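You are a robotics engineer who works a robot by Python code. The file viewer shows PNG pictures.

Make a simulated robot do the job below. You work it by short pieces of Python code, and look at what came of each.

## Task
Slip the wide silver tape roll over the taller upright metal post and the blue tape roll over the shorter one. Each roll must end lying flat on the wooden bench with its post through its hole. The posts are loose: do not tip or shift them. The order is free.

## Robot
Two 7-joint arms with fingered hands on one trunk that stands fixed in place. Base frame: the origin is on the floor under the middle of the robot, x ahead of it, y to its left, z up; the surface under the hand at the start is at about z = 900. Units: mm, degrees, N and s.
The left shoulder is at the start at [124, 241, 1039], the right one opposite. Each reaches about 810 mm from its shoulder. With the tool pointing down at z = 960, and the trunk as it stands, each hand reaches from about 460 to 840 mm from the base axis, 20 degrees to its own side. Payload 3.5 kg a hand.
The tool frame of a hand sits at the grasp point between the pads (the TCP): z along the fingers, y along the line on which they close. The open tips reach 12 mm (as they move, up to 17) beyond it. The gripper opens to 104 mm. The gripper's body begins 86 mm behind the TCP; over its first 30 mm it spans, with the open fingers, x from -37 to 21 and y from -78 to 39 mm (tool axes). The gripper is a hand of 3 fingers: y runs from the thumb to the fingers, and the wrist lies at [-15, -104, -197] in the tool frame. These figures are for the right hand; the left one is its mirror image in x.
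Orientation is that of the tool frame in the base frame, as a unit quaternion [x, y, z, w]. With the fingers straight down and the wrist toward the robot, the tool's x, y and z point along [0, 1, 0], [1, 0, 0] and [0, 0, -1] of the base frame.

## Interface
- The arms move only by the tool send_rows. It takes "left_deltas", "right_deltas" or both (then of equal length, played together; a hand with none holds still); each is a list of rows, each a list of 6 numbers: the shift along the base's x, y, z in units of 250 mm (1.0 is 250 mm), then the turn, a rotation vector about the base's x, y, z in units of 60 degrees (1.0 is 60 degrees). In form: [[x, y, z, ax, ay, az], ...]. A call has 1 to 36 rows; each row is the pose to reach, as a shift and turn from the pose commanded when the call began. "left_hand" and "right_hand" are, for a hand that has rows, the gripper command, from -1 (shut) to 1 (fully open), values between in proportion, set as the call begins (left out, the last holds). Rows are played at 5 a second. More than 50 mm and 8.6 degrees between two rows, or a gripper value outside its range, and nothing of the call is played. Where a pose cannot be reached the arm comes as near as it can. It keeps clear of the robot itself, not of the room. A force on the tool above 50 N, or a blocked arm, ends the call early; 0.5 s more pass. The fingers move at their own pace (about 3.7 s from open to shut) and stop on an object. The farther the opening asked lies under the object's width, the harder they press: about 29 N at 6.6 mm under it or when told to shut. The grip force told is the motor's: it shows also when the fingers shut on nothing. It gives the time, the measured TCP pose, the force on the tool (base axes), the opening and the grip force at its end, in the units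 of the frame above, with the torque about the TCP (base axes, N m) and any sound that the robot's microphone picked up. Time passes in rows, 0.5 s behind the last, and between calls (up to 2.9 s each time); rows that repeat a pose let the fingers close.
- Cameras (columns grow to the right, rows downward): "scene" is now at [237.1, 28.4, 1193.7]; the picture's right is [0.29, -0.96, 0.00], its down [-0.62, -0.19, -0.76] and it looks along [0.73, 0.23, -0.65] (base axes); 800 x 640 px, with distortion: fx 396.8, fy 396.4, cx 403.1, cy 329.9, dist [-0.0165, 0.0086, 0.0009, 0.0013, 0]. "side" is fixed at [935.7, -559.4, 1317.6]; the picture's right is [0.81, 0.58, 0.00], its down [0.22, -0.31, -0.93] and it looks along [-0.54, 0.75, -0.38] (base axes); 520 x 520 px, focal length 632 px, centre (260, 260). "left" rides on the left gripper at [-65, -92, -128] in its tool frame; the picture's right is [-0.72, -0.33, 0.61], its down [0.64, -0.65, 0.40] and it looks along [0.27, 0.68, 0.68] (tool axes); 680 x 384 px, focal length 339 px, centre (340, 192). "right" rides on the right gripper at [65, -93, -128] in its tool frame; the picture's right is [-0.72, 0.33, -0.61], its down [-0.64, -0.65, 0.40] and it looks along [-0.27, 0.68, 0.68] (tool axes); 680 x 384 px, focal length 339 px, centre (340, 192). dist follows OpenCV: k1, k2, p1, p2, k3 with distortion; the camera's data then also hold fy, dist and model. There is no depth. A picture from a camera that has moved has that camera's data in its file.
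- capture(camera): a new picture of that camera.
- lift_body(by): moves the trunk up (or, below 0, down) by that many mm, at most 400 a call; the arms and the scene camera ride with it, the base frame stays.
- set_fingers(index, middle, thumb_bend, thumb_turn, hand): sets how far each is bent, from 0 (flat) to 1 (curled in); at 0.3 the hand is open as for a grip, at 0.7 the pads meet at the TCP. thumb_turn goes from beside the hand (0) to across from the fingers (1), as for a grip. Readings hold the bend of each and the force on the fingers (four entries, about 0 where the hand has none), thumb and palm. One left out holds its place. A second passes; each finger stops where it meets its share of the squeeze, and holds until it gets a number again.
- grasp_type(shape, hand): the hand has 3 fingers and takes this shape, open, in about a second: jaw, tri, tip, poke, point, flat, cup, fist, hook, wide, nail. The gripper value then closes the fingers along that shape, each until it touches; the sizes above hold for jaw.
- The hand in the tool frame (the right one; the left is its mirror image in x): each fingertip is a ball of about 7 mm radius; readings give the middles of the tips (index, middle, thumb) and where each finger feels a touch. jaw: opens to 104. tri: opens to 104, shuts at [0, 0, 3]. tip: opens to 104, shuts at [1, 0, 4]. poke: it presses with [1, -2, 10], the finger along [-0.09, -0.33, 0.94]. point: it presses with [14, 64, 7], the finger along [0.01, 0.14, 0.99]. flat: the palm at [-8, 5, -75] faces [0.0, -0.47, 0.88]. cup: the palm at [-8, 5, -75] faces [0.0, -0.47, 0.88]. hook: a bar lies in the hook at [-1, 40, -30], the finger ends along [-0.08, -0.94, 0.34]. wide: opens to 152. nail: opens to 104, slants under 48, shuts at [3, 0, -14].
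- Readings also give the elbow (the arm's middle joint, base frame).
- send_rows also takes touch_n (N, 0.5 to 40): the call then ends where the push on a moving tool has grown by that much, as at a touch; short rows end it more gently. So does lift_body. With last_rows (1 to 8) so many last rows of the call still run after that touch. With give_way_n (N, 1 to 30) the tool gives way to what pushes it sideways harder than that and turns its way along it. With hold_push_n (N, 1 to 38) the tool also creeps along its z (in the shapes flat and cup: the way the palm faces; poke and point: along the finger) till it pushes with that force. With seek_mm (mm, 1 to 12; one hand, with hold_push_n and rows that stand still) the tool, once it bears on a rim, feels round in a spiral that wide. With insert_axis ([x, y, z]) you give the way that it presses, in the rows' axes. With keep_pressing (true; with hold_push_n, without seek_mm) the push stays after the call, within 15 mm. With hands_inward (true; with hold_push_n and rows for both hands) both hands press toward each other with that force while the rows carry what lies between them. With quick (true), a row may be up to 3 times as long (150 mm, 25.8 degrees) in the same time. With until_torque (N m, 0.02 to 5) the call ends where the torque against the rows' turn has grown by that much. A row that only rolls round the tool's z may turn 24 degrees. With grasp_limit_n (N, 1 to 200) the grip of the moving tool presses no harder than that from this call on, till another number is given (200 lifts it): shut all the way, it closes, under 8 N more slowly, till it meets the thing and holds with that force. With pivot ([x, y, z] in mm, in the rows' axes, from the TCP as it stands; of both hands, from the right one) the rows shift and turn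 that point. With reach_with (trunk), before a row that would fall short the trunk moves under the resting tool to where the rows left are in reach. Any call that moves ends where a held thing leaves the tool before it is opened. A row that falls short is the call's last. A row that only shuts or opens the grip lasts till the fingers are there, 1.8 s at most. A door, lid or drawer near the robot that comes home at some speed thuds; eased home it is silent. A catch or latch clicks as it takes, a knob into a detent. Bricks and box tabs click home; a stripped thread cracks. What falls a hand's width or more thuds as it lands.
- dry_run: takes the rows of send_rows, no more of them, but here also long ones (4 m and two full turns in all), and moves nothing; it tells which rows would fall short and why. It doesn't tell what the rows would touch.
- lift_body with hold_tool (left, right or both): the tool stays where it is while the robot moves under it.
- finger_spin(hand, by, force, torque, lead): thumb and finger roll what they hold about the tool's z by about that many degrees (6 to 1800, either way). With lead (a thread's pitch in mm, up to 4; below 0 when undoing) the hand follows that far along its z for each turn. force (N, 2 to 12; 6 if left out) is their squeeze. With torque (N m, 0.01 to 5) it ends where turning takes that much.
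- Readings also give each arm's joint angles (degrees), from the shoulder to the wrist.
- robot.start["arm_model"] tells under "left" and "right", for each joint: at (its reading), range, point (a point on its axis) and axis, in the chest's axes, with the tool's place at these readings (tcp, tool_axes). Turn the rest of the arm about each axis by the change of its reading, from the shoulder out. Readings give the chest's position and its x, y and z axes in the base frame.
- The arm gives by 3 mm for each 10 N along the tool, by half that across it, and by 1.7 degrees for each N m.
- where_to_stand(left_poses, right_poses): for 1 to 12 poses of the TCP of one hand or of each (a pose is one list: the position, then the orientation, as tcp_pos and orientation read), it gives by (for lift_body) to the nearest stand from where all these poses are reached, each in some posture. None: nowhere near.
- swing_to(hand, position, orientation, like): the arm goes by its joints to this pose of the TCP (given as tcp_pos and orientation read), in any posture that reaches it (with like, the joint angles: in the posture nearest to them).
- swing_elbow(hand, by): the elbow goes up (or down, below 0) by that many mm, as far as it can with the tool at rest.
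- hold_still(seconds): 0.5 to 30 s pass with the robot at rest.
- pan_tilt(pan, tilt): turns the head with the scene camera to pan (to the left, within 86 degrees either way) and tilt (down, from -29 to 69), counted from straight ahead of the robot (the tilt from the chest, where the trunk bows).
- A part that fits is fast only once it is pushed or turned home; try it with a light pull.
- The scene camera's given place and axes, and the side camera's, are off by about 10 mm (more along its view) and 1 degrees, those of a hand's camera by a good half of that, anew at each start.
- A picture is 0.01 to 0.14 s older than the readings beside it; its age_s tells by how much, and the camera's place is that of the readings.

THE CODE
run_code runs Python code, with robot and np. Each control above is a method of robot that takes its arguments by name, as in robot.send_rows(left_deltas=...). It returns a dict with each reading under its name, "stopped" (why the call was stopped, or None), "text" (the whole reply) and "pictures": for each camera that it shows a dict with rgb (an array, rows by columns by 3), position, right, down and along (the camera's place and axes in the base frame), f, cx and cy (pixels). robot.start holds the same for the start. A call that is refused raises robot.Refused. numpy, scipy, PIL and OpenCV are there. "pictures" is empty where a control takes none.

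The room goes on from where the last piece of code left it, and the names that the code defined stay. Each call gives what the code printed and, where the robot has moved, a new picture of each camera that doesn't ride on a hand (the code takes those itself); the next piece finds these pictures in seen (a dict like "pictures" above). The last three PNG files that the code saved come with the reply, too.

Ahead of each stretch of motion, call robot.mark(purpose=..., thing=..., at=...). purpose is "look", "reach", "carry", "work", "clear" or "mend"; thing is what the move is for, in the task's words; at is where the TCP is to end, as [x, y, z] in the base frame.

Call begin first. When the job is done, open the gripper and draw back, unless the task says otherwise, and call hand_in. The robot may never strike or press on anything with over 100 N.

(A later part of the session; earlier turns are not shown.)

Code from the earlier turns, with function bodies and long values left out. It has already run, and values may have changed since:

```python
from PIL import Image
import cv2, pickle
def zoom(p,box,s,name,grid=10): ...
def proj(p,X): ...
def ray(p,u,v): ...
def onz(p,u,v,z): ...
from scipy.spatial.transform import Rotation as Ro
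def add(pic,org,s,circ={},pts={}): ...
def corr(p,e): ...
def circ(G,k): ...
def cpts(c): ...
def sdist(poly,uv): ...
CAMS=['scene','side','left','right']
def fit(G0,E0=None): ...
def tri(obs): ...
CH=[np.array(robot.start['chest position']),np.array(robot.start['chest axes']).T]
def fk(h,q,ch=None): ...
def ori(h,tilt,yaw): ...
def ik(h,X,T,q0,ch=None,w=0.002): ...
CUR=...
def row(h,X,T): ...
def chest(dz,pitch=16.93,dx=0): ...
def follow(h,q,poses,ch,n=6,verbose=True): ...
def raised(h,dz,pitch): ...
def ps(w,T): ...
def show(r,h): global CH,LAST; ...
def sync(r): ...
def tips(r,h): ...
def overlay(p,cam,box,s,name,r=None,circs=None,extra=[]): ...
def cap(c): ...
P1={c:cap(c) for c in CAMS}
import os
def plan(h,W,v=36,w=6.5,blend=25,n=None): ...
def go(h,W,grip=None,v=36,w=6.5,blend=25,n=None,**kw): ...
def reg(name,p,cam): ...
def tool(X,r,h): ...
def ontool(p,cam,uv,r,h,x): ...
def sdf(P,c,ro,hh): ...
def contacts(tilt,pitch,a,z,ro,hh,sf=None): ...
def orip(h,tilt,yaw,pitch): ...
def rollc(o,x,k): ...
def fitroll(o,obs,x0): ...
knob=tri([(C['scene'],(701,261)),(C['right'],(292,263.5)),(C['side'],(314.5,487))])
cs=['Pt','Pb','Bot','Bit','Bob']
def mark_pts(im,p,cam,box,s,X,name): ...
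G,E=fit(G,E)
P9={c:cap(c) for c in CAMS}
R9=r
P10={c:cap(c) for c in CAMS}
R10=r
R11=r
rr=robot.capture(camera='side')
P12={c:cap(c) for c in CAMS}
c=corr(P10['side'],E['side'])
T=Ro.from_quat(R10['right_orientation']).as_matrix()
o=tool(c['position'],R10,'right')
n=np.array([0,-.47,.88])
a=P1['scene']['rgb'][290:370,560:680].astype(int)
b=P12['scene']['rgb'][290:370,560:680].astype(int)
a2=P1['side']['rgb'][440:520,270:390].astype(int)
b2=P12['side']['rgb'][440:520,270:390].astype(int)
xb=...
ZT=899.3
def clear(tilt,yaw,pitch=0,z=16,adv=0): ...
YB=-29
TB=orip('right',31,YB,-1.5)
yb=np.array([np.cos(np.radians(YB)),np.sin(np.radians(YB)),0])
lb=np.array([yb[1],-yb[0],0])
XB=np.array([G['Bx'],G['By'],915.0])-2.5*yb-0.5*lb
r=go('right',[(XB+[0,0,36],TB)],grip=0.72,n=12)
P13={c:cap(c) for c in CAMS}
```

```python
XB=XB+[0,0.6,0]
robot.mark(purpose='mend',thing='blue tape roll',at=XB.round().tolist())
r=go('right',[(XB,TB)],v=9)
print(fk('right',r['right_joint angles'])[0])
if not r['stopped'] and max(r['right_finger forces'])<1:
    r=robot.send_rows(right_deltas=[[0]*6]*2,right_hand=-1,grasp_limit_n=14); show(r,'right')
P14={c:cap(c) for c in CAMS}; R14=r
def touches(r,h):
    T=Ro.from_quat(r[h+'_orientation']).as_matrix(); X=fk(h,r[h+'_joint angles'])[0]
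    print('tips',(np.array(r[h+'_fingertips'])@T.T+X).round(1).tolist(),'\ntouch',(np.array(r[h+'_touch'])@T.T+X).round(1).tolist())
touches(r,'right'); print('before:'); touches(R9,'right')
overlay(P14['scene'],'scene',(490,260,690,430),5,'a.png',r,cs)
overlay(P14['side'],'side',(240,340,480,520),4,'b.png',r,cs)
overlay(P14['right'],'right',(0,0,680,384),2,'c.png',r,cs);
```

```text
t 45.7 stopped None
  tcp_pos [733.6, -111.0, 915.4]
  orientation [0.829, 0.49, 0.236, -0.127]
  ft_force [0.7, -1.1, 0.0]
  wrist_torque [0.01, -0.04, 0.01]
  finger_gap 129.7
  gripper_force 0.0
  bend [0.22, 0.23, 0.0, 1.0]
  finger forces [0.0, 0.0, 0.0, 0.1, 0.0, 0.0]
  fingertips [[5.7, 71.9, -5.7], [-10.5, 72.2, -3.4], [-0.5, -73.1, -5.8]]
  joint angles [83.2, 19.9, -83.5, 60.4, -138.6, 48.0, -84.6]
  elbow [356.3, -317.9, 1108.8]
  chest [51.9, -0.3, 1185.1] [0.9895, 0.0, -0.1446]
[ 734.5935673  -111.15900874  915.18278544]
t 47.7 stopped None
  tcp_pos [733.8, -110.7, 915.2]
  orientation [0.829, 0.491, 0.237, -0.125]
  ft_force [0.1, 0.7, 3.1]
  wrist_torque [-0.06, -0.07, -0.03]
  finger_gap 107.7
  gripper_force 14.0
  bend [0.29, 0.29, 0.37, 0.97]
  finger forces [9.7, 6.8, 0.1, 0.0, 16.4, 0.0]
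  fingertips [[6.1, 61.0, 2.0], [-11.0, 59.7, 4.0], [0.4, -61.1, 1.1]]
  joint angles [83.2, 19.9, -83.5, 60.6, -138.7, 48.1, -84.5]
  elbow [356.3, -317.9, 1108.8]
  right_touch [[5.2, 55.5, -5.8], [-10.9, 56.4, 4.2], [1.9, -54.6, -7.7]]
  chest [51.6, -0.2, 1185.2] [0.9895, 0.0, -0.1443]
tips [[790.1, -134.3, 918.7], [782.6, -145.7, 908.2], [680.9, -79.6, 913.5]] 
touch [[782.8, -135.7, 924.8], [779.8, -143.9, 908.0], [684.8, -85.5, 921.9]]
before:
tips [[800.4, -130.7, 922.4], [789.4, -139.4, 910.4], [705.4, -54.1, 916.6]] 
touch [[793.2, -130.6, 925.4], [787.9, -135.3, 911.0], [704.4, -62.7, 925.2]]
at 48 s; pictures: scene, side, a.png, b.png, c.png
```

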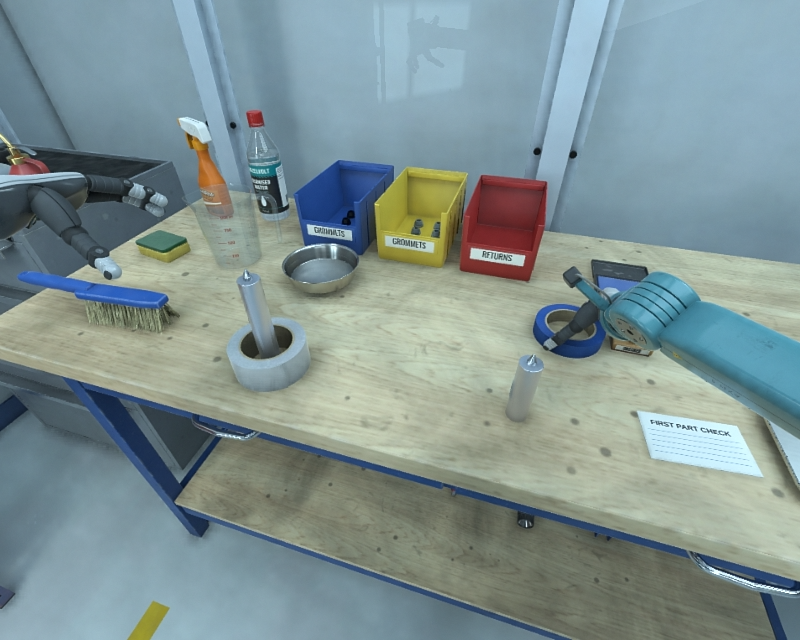

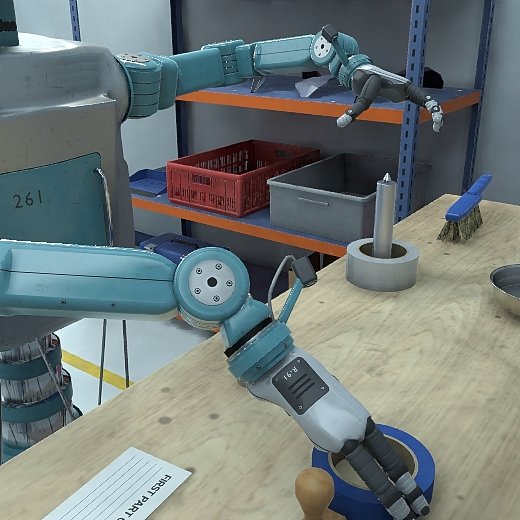

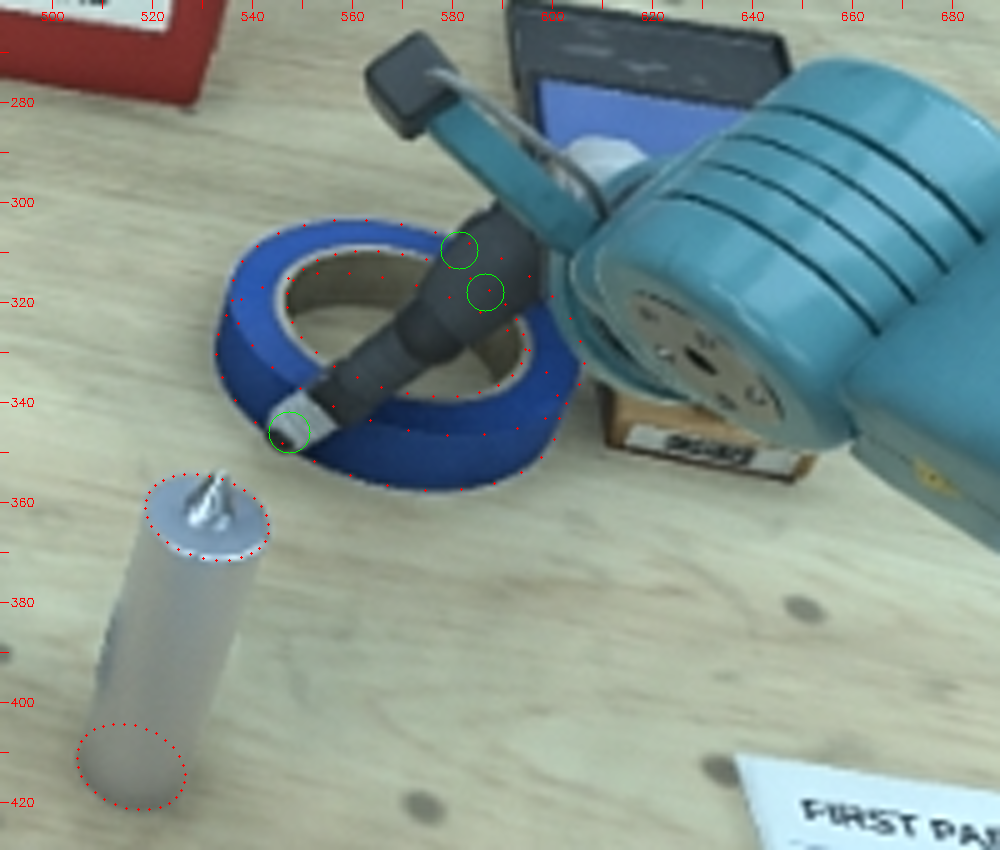

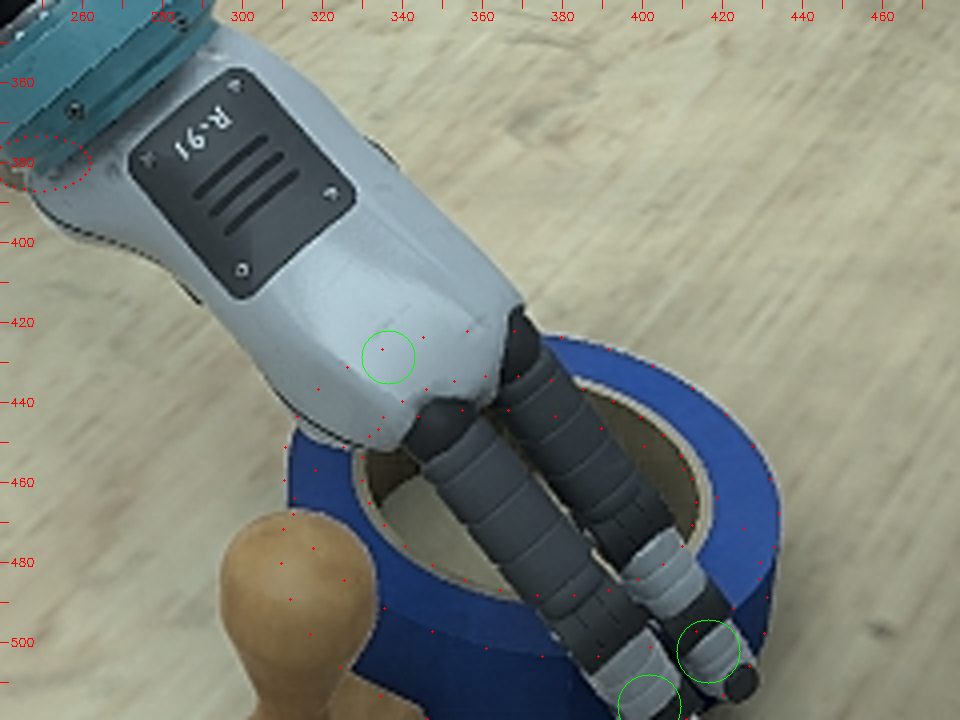

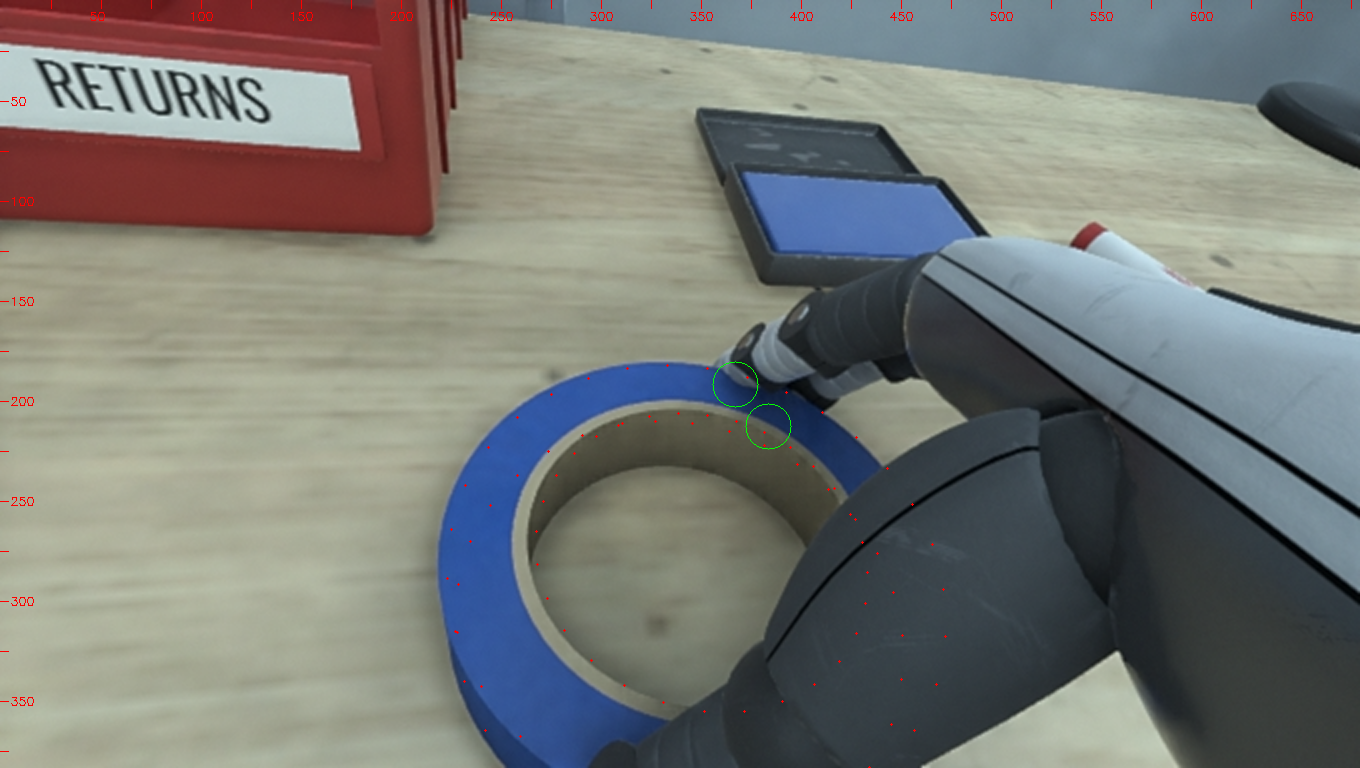

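```python
def bluemask(p):
    a=p['rgb'].astype(float); return np.clip(((a[...,2]-a[...,0])/(a[...,2]+a[...,0]+1)-0.12)/0.15,0,1)
def cmp(pa,pb,name):
    A,B=bluemask(pa),bluemask(pb)
    def e(m):
        o=[]
        for col in (270,330): 
            v=m[170:250,col-2:col+3].mean(1); o.append(170+(v*np.arange(80)).sum()/v.sum())
        for rw in (260,300):
            v=m[rw-2:rw+3,200:285].mean(0); o.append(200+(v*np.arange(85)).sum()/v.sum())
        return np.array(o)
    print('rim shift px',(e(B)-e(A)).round(2))
    Image.fromarray(cv2.resize((np.dstack([A,B,B])[150:,190:470]*255).astype(np.uint8),None,fx=3,fy=3)).save(name)
robot.mark(purpose='carry',thing='blue tape roll',at=[540,-50,915])
r=go('right',[(XB+[-2,2,14],TB),(XB+[-34,34,20],TB)],v=10,blend=6)
P15={c:cap(c) for c in CAMS}; R15=r; touches(r,'right')
cmp(P9['right'],P10['right'],'a.png'); cmp(P14['right'],P15['right'],'a.png')
a=zoom(P15['scene'],(500,280,640,380),6,'t.png'); b=zoom(P15['side'],(280,370,420,490),6,'t.png'); Image.fromarray(np.vstack([a,b])).save('b.png'); os.remove('t.png')
zoom(P15['right'],(0,0,680,384),2,'c.png',25);
```

```text
t 49.7 stopped None
  tcp_pos [700.1, -77.4, 934.3]
  orientation [0.829, 0.49, 0.236, -0.127]
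  ft_force [-1.5, 0.3, -2.1]
  wrist_torque [0.0, 0.0, 0.01]
  finger_gap 98.8
  gripper_force 14.4
  bend [0.3, 0.29, 0.35, 0.97]
  finger forces [10.2, 6.2, 0.1, 0.0, 17.3, 0.1]
  fingertips [[6.7, 60.1, 2.7], [-11.0, 59.7, 4.0], [0.3, -62.1, 1.5]]
  joint angles [84.0, 21.6, -83.7, 73.3, -142.9, 57.1, -76.1]
  elbow [356.3, -325.2, 1111.7]
  right_touch [[6.1, 54.7, -5.1], [-11.6, 54.6, 4.5], [1.3, -53.8, -10.5]]
  chest [52.0, -0.3, 1185.1] [0.9895, 0.0, -0.1447]
tips [[755.9, -101.2, 936.1], [748.7, -113.8, 925.9], [646.3, -47.1, 931.3]] 
touch [[748.8, -102.5, 942.4], [744.1, -111.5, 925.0], [650.7, -55.6, 942.3]]
rim shift px [1.96 0.93 1.55 1.56]
rim shift px [ 2.08  1.99  0.26 -1.27]
at 50 s; pictures: scene, side, a.png, b.png, c.png
```

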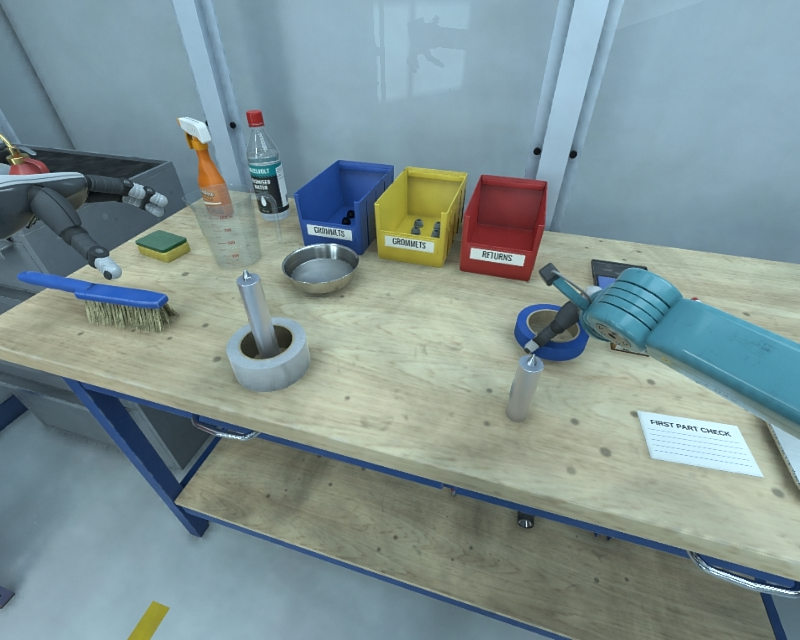

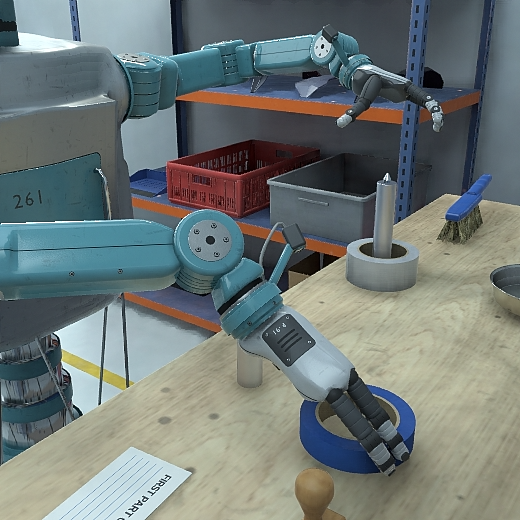

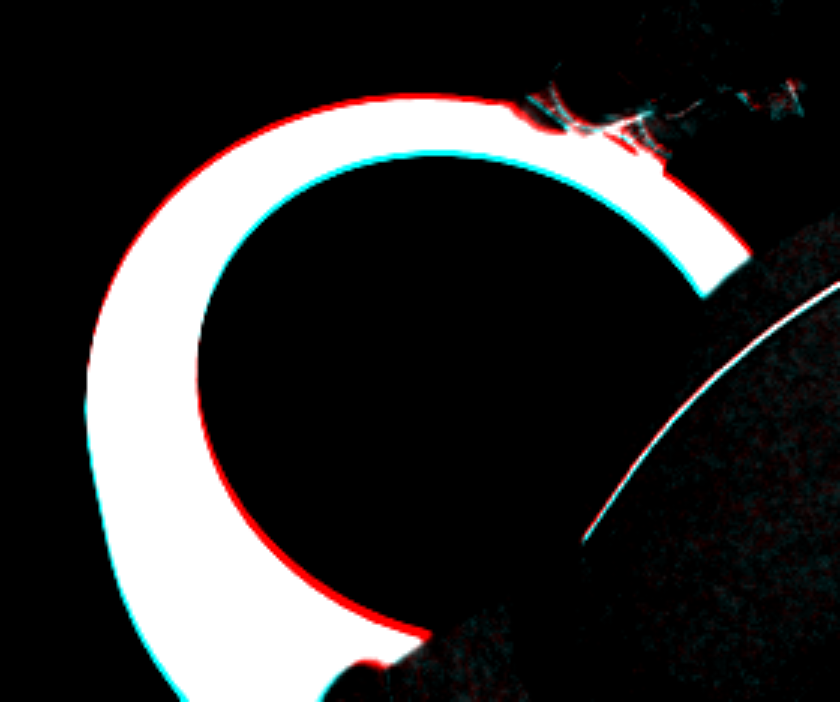

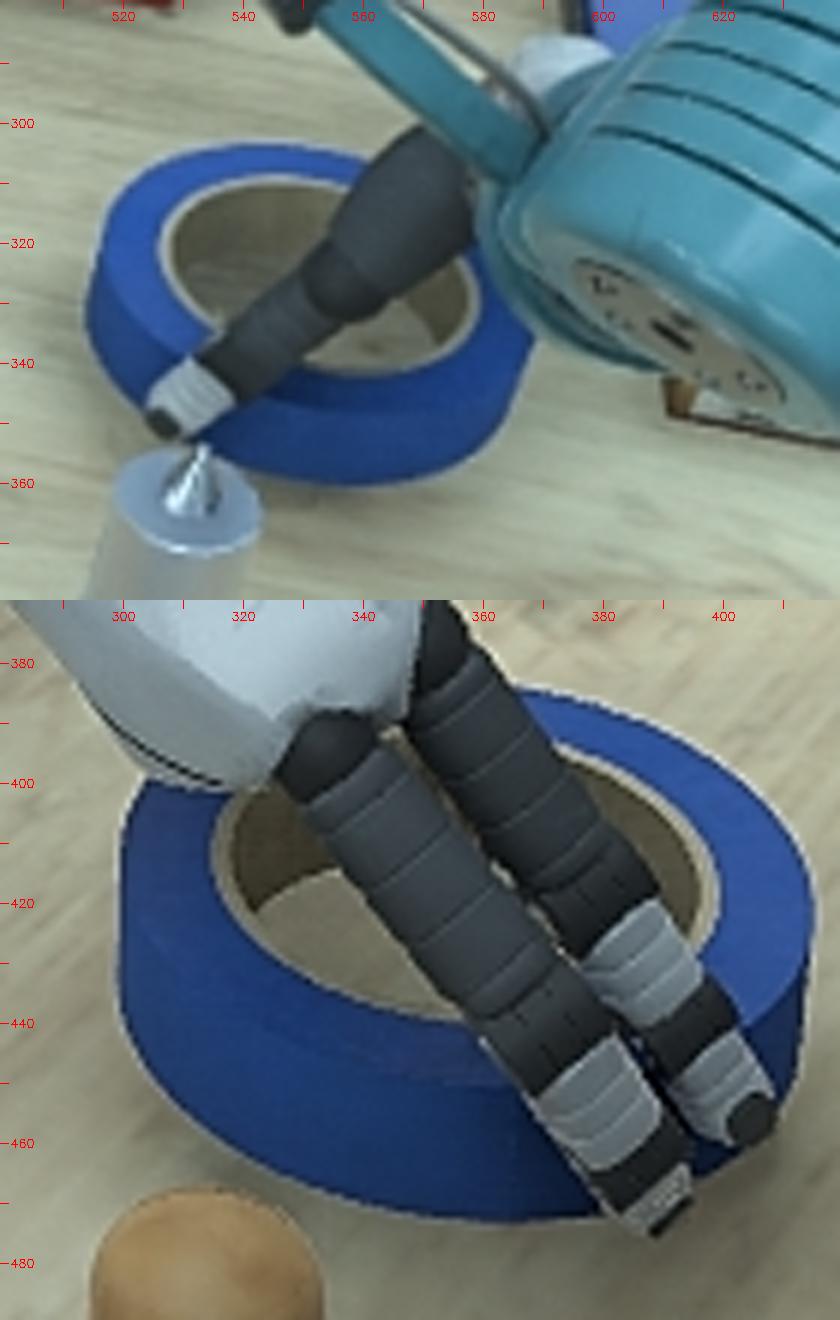

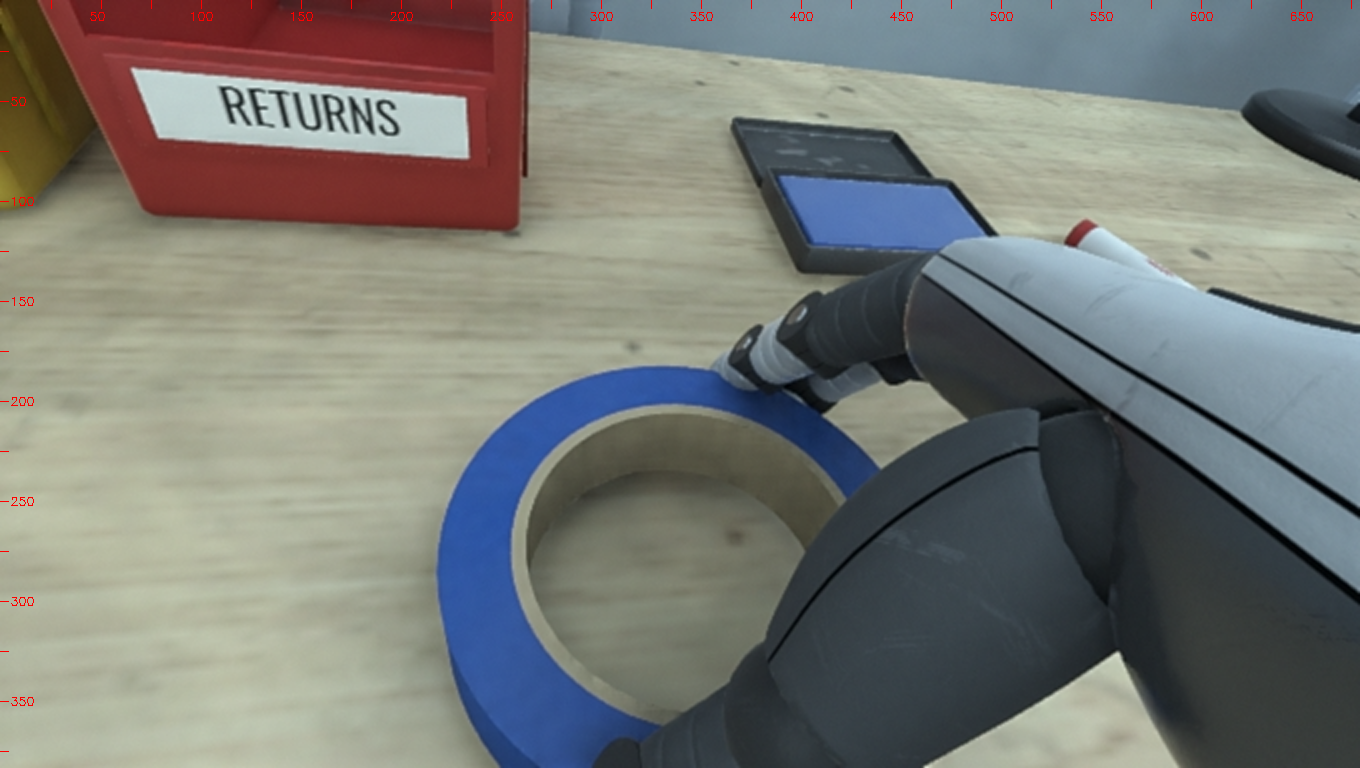

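```python
x=fitroll('B',[(P15['scene'],'scene',(500,280),6,{'ot':[(270,143),(102,235),(360,412),(160,167),(150,335)],'it':[(171,250),(280,183),(470,300),(360,367)],'ob':[(86,310),(360,486),(240,463),(480,447)]}),
(P15['side'],'side',(280,270),6,{'ot':[(530,688),(700,752),(814,910),(770,1020),(122,850)],'it':[(570,757),(660,820),(700,900),(231,855),(300,955),(420,1003)],'ob':[(500,1221),(300,1180),(150,1060)]}),
(P15['right'],'right',(0,0),2,{'ot':[(670,365),(437,570),(510,424),(850,437),(500,700)],'it':[(675,413),(526,545),(590,440),(800,453),(580,655)],'ib':[(670,471),(580,505),(770,505)]})],CUR['right'][0])
offB=x[:3]-CUR['right'][0]; print(offB,offB@yb,offB@lb)
Zm=Ro.from_euler('z',4,degrees=True).as_matrix()
r=go('right',[(CUR['right'][0]+[-8,4,30],Zm@TB)],v=14)
P16={c:cap(c) for c in ['right']}; touches(r,'right')
cmp(P15['right'],P16['right'],'a.png')
```

```text
roll bottom centre, tilt [703.  -82.1 917.2  -0.8   1. ] rms 1.49
[  2.73840523  -4.54209472 -17.75227706] 4.597114391520724 2.6450003535976254
t 51.0 stopped None
  tcp_pos [691.5, -73.4, 965.4]
  orientation [0.811, 0.52, 0.232, -0.134]
  ft_force [-0.7, 0.2, -1.0]
  wrist_torque [0.01, -0.03, 0.01]
  finger_gap 99.0
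  gripper_force 13.7
  bend [0.31, 0.3, 0.35, 0.97]
  finger forces [10.4, 7.2, 0.0, 0.0, 17.9, 0.1]
  fingertips [[6.0, 59.7, 2.3], [-11.0, 59.7, 4.0], [0.3, -62.1, 1.5]]
  joint angles [86.9, 24.0, -82.7, 77.5, -138.4, 57.9, -80.7]
  elbow [354.0, -338.1, 1128.7]
  right_touch [[4.7, 53.7, -4.9], [-11.5, 55.9, 3.4], [1.3, -53.6, -9.9]]
  chest [52.0, -0.4, 1185.1] [0.9895, 0.0, -0.1447]
tips [[748.3, -94.0, 969.0], [742.8, -106.5, 958.8], [635.8, -47.3, 963.8]] 
touch [[740.7, -95.8, 974.4], [739.0, -105.6, 959.0], [641.2, -55.3, 974.3]]
rim shift px [-0.6  -0.57  0.38  0.82]
at 51 s; pictures: scene, side, a.png
```

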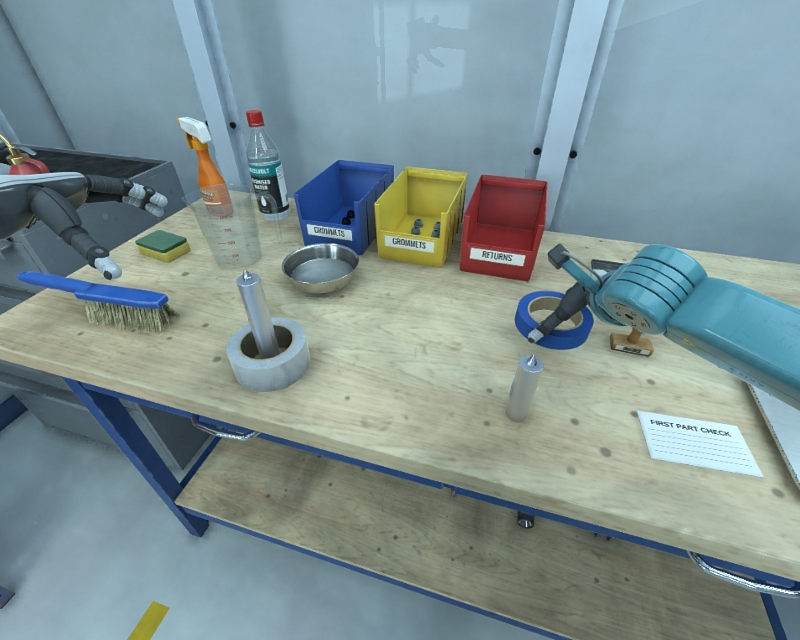

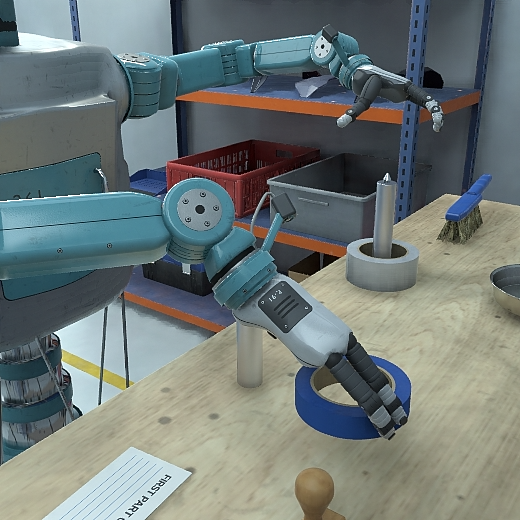

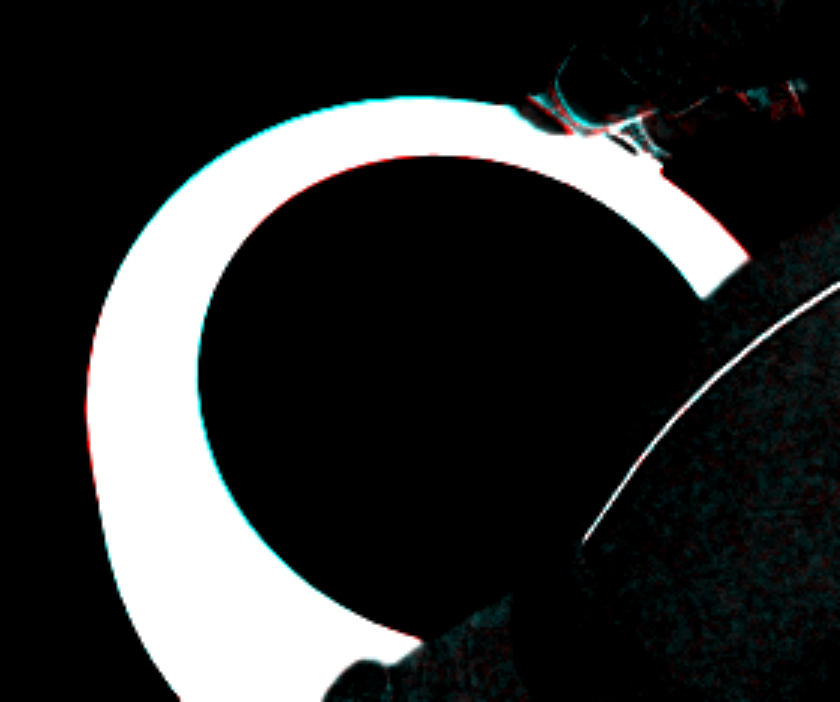

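```python
Z=Ro.from_euler('z',17,degrees=True).as_matrix(); TB2=Z@TB; lb2=Z@lb; yb2=Z@yb
offB2=3*yb2+2*lb2+[0,0,-17]
XP=np.array([G['Px'],G['Py'],ZT])-offB2+8*lb2; print(XP)
top=XP[2]+115; X0=CUR['right'][0]
W=[([X0[0]-22,X0[1]+4,top+18],Ro.from_euler('z',9,degrees=True).as_matrix()@TB),([XP[0]+40,XP[1]-5,top+26],TB2),([XP[0],XP[1],top+12],TB2)]
robot.mark(purpose='carry',thing='blue tape roll',at=XP.round().tolist())
r=go('right',W,v=15,blend=16)
P17={c:cap(c) for c in CAMS}; R17=r; touches(r,'right'); cmp(P16['right'],P17['right'],'a.png')
b=CUR['right'][0]+offB2
ex=[(b[0],b[1],b[2],G['Bro']),(b[0],b[1],b[2]+G['Bh'],G['Bro']),(b[0],b[1],b[2]+G['Bh'],G['Bri'])]
overlay(P17['scene'],'scene',(460,220,700,440),4,'a.png',r,['Pt','Pb'],ex)
overlay(P17['side'],'side',(130,130,350,400),4,'b.png',r,['Pt','Pb'],ex)
overlay(P17['right'],'right',(0,0,680,384),2,'c.png',r,['Pt','Pb'],ex);
follow('right',r['right_joint angles'],[(XP+[0,0,z],TB2) for z in [60,0]],CH);
```

```text
[538.04537019 -48.45198935 916.3       ]
t 56.0 stopped None
  tcp_pos [536.8, -49.3, 1042.4]
  orientation [0.749, 0.608, 0.212, -0.158]
  ft_force [0.0, -0.3, -1.8]
  wrist_torque [0.02, 0.01, 0.01]
  finger_gap 99.0
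  gripper_force 14.3
  bend [0.31, 0.3, 0.35, 0.97]
  finger forces [12.0, 7.6, 0.0, 0.0, 20.2, 0.1]
  fingertips [[5.9, 58.3, 2.8], [-11.0, 59.7, 4.0], [0.3, -62.1, 1.5]]
  joint angles [92.4, 37.6, -79.1, 117.0, -131.6, 73.2, -75.5]
  elbow [330.5, -401.5, 1159.5]
  right_touch [[5.1, 53.9, -5.1], [-11.3, 55.1, 4.0], [0.7, -55.3, -10.2]]
  chest [52.0, -0.4, 1185.1] [0.9895, 0.0, -0.1446]
tips [[596.3, -55.9, 1044.5], [594.9, -69.9, 1034.9], [477.5, -35.8, 1040.2]] 
touch [[590.8, -59.6, 1050.8], [590.3, -69.1, 1034.6], [482.7, -42.7, 1050.6]]
rim shift px [-0.69  0.27 -0.86 -1.  ]
    [538.04537019 -48.45198935 976.3       ] err 0.0 q [85, 38, -83, 116, -142, 68, -73] elb [321.0, -404.0, 1125.0] wr [408.0, -138.0, 1135.0]
    [538.04537019 -48.45198935 916.3       ] err 0.0 q [78, 37, -87, 113, -151, 63, -70] elb [314.0, -401.0, 1094.0] wr [408.0, -138.0, 1075.0]
at 56 s; pictures: scene, side, a.png, b.png, c.png
```

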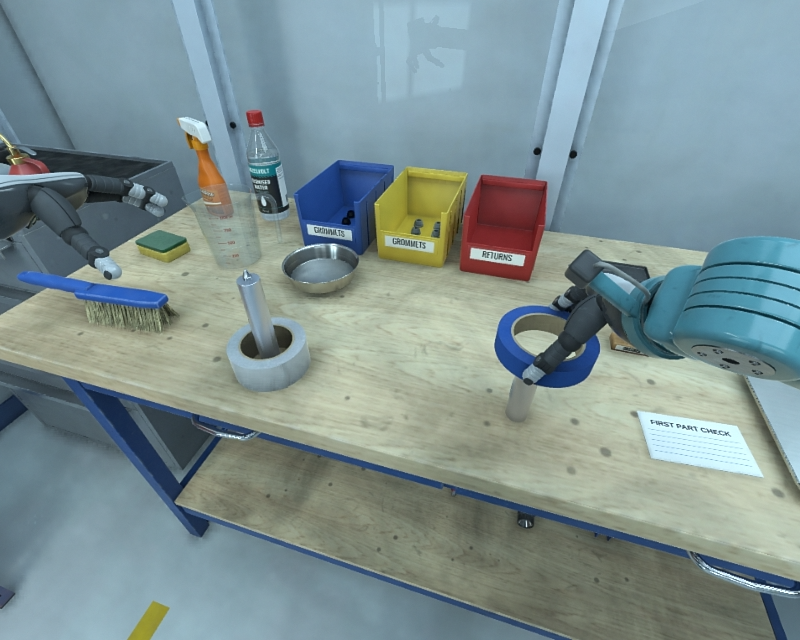

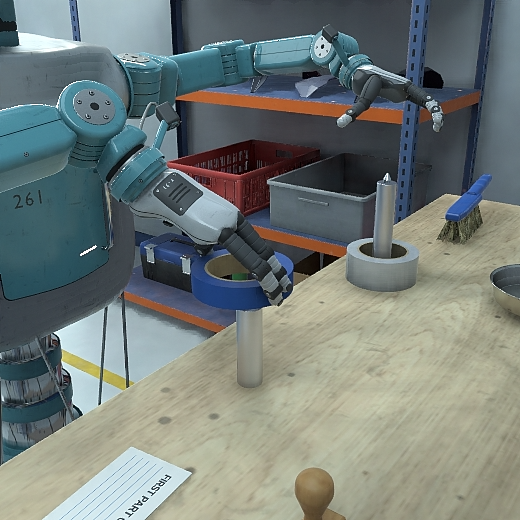

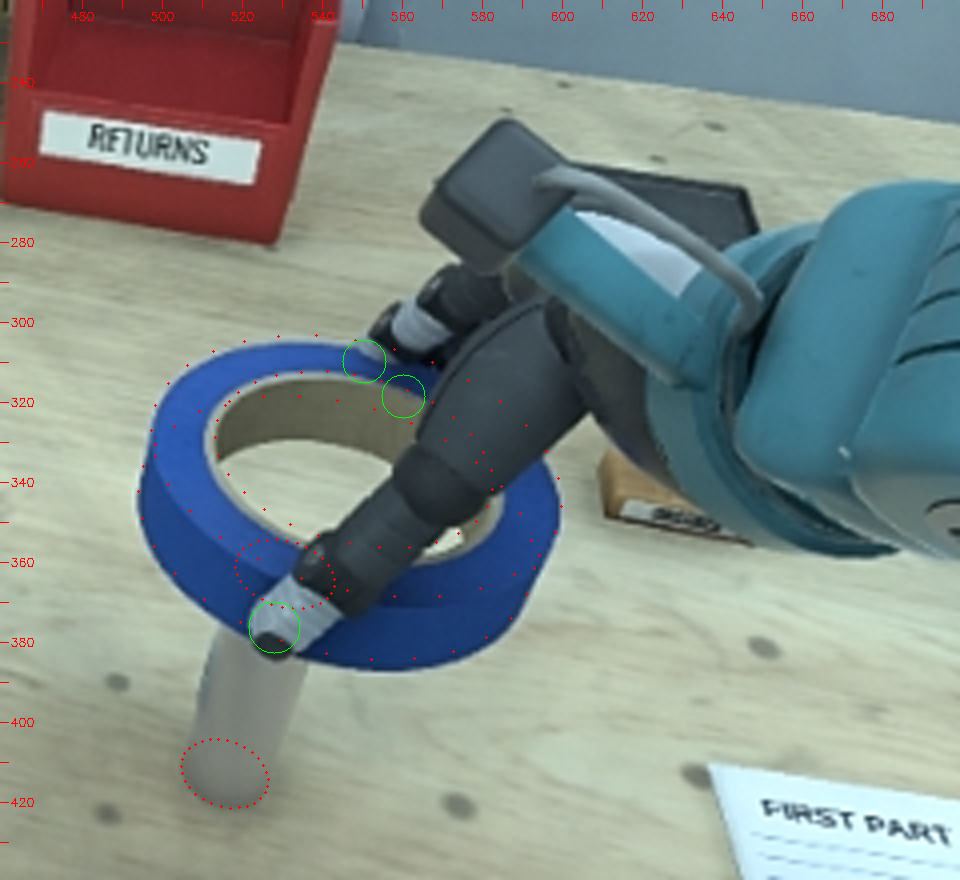

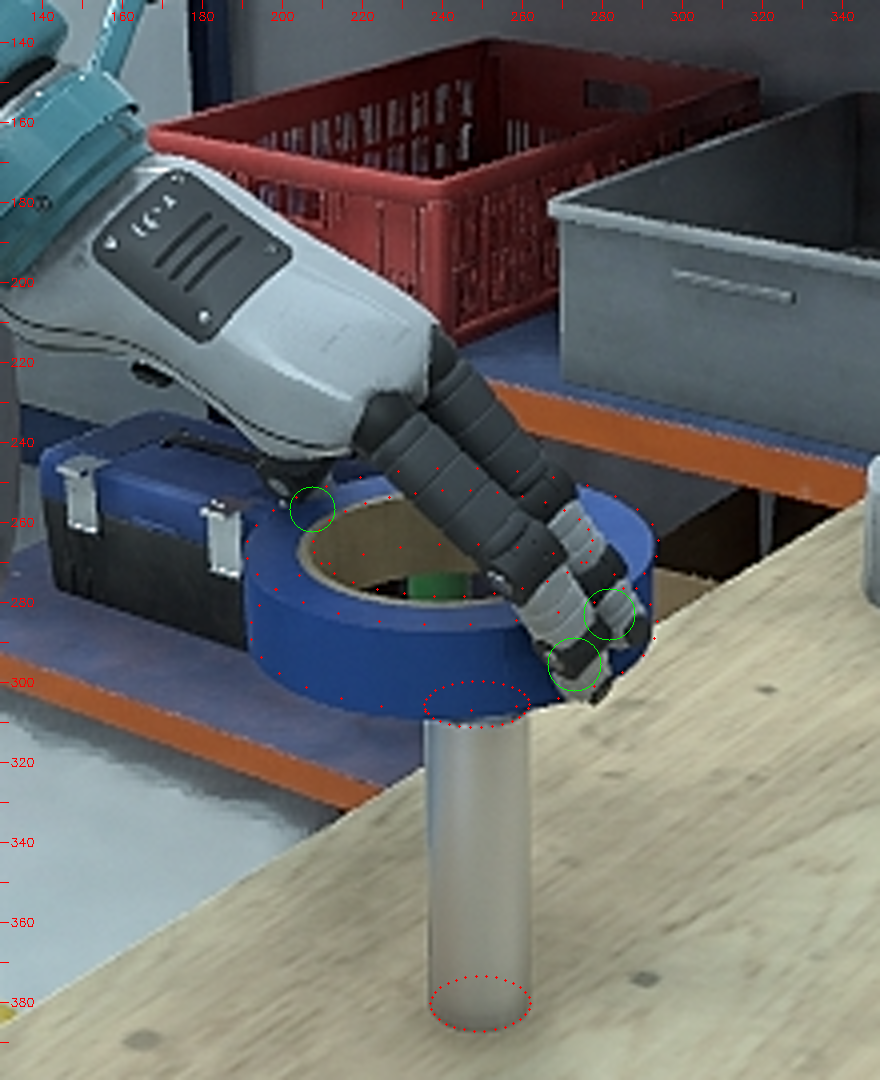

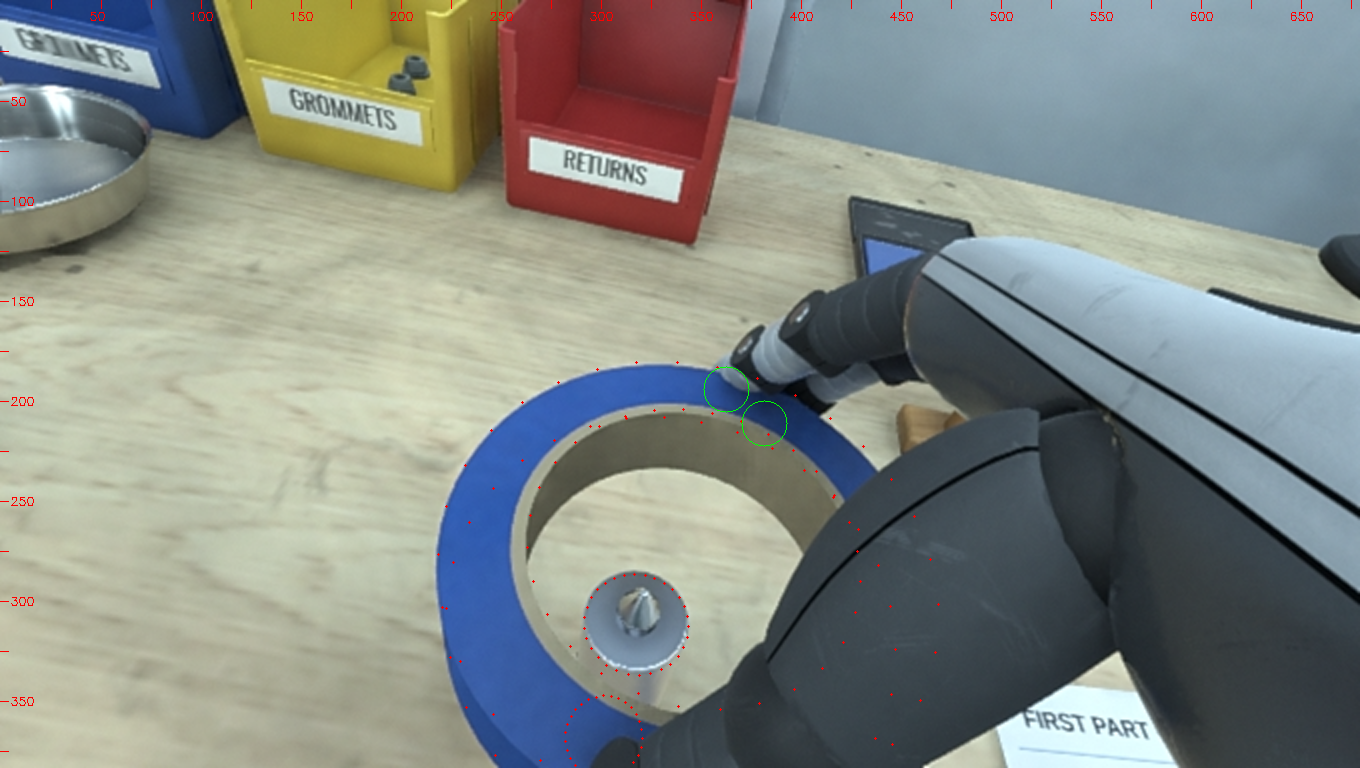

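```python
dz=CUR['right'][0][2]-XP[2]
ex=[(G['Px'],G['Py'],ZT+dz+h,15) for h in (24,50,75,99)]+[(G['Px'],G['Py'],ZT+dz+105,5.5),(G['Px'],G['Py'],ZT+dz+115,1)]
overlay(P17['scene'],'scene',(480,220,660,400),5,'a.png',None,[],ex)
overlay(P17['side'],'side',(150,150,320,320),5,'b.png',None,[],ex)
overlay(P17['right'],'right',(200,0,680,384),2,'c.png',None,[],ex);
```

```text
at 56 s; pictures: a.png, b.png, c.png
```

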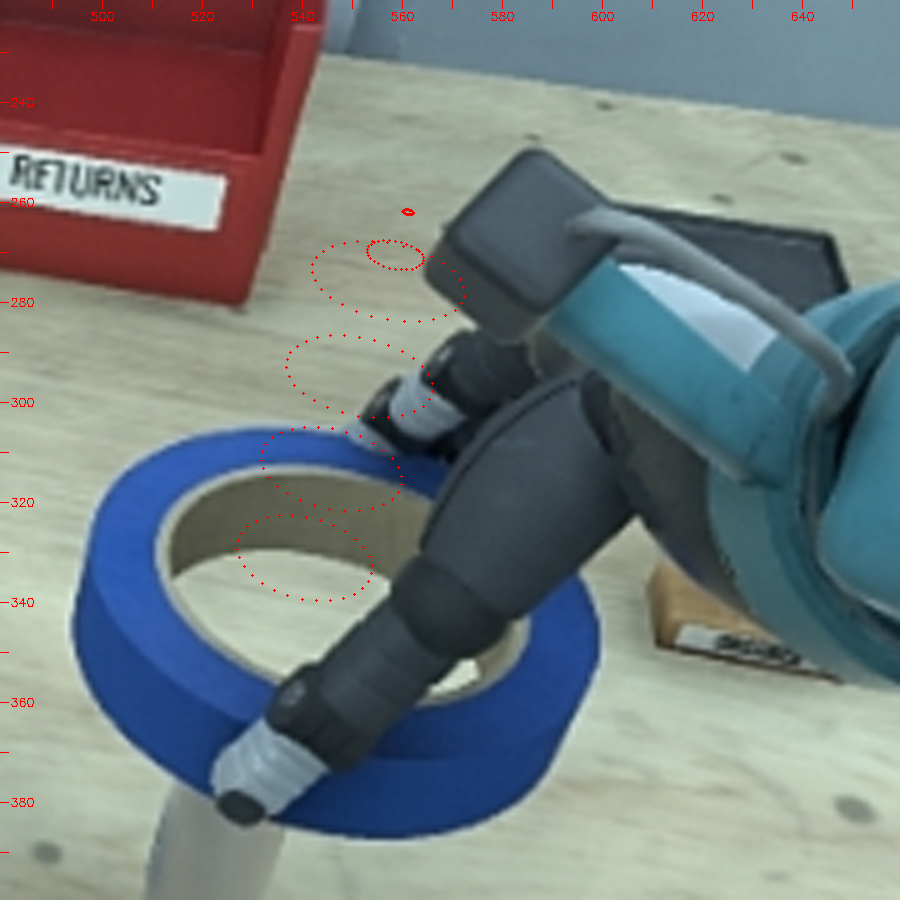

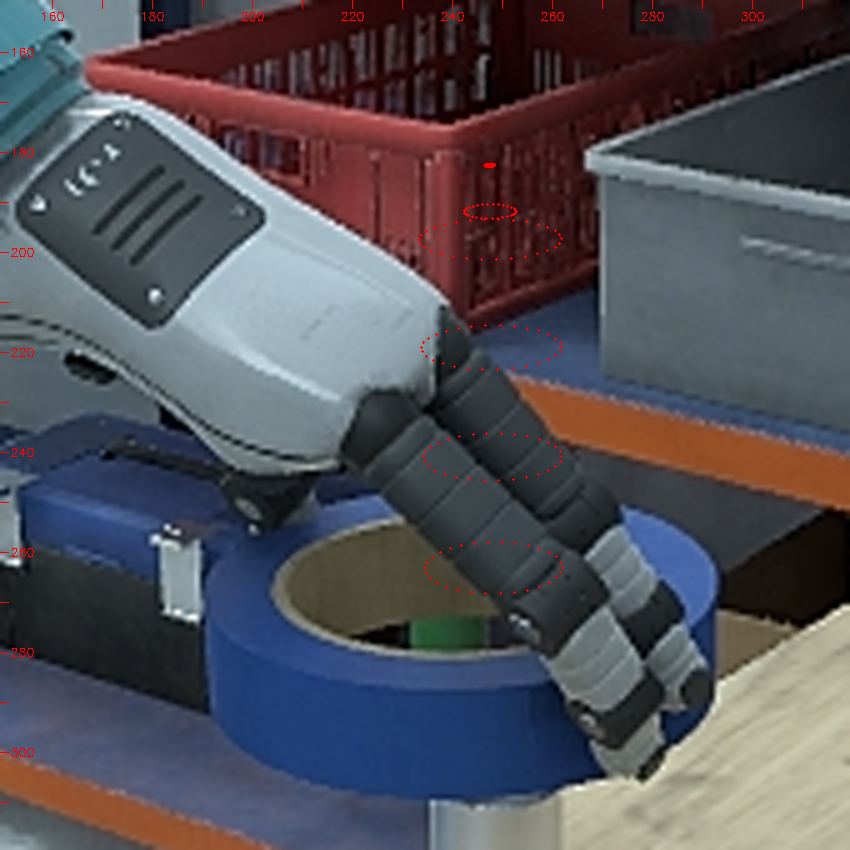

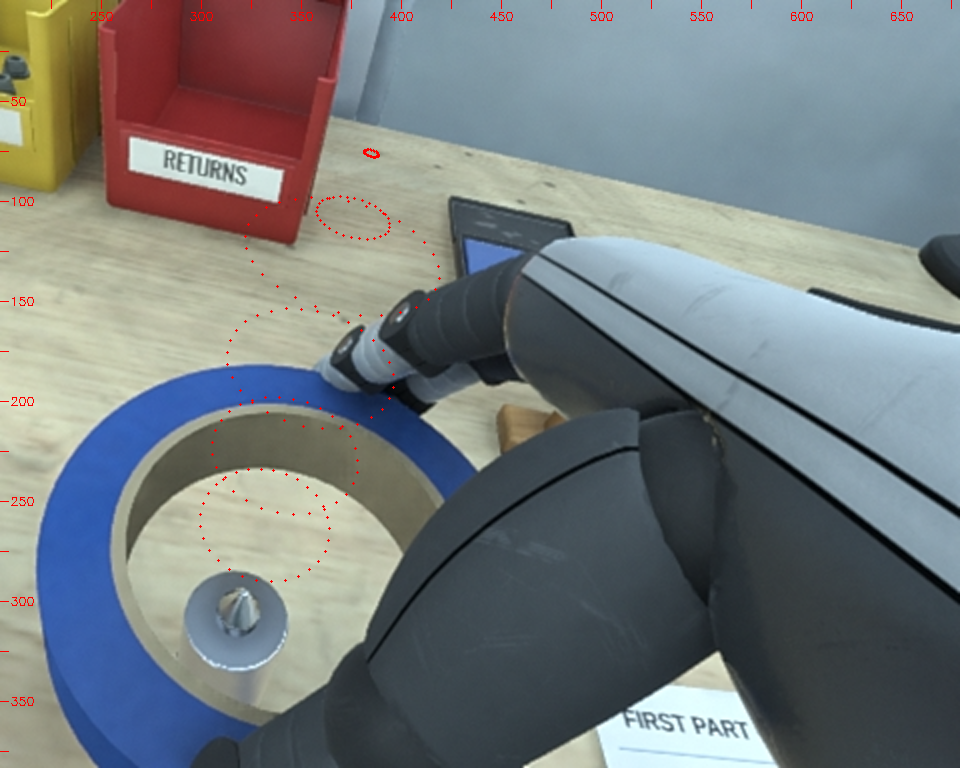

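```python
robot.mark(purpose='carry',thing='blue tape roll',at=XP.round().tolist())
r=go('right',[(XP+[0,0,5],TB2)],v=13)
if not r['stopped']:
    r=go('right',[(XP+[0,0,-4],TB2)],n=5,touch_n=2.5)
P18={c:cap(c) for c in CAMS}; R18=r
b=XP+offB2
ex=[(b[0],b[1],b[2],G['Bro']),(b[0],b[1],b[2]+G['Bh'],G['Bro']),(b[0],b[1],b[2]+G['Bh'],G['Bri'])]
overlay(P18['scene'],'scene',(450,310,650,470),5,'a.png',r,['Pt','Pb'],ex)
overlay(P18['side'],'side',(150,250,330,420),5,'b.png',r,['Pt','Pb'],ex)
overlay(P18['right'],'right',(0,0,680,384),2,'c.png',r,['Pt','Pb'],ex);
```

```text
t 59.4 stopped None
  tcp_pos [538.6, -47.8, 921.7]
  orientation [0.748, 0.608, 0.216, -0.156]
  ft_force [0.2, -0.2, -0.6]
  wrist_torque [-0.02, 0.01, 0.01]
  finger_gap 99.0
  gripper_force 14.5
  bend [0.31, 0.3, 0.35, 0.97]
  finger forces [12.0, 7.6, 0.1, 0.1, 20.2, 0.0]
  fingertips [[5.9, 58.3, 2.8], [-11.0, 59.7, 4.0], [0.3, -62.1, 1.5]]
  joint angles [78.0, 37.2, -86.2, 113.6, -150.9, 63.7, -70.5]
  elbow [314.4, -399.7, 1095.9]
  right_touch [[5.1, 53.8, -5.0], [-11.3, 54.9, 3.9], [1.4, -55.1, -9.9]]
  chest [52.0, -0.3, 1185.1] [0.9895, 0.0, -0.1446]
t 60.7 stopped stopped in row 4 (right hand): the force on the tool changed by as much as was asked; the commanded pose now lies on the row's line, as far along as the tool got
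  tcp_pos [537.4, -49.4, 917.9]
  orientation [0.748, 0.609, 0.215, -0.157]
  ft_force [0.3, -0.2, -0.9]
  wrist_torque [-0.03, 0.03, -0.02]
  finger_gap 99.0
  gripper_force 14.3
  bend [0.31, 0.3, 0.35, 0.96]
  finger forces [11.7, 7.5, 0.0, 0.0, 19.9, 0.1]
  fingertips [[5.9, 58.3, 2.8], [-11.0, 59.7, 4.0], [1.5, -61.6, 1.2]]
  joint angles [77.7, 37.1, -86.3, 113.3, -151.2, 63.4, -70.6]
  elbow [315.9, -398.4, 1091.2]
  right_touch [[5.3, 53.6, -4.9], [-11.2, 55.1, 3.8], [2.4, -54.2, -9.8]]
  chest [51.9, -0.3, 1185.1] [0.9895, 0.0, -0.1446]
at 61 s; pictures: scene, side, a.png, b.png, c.png
```

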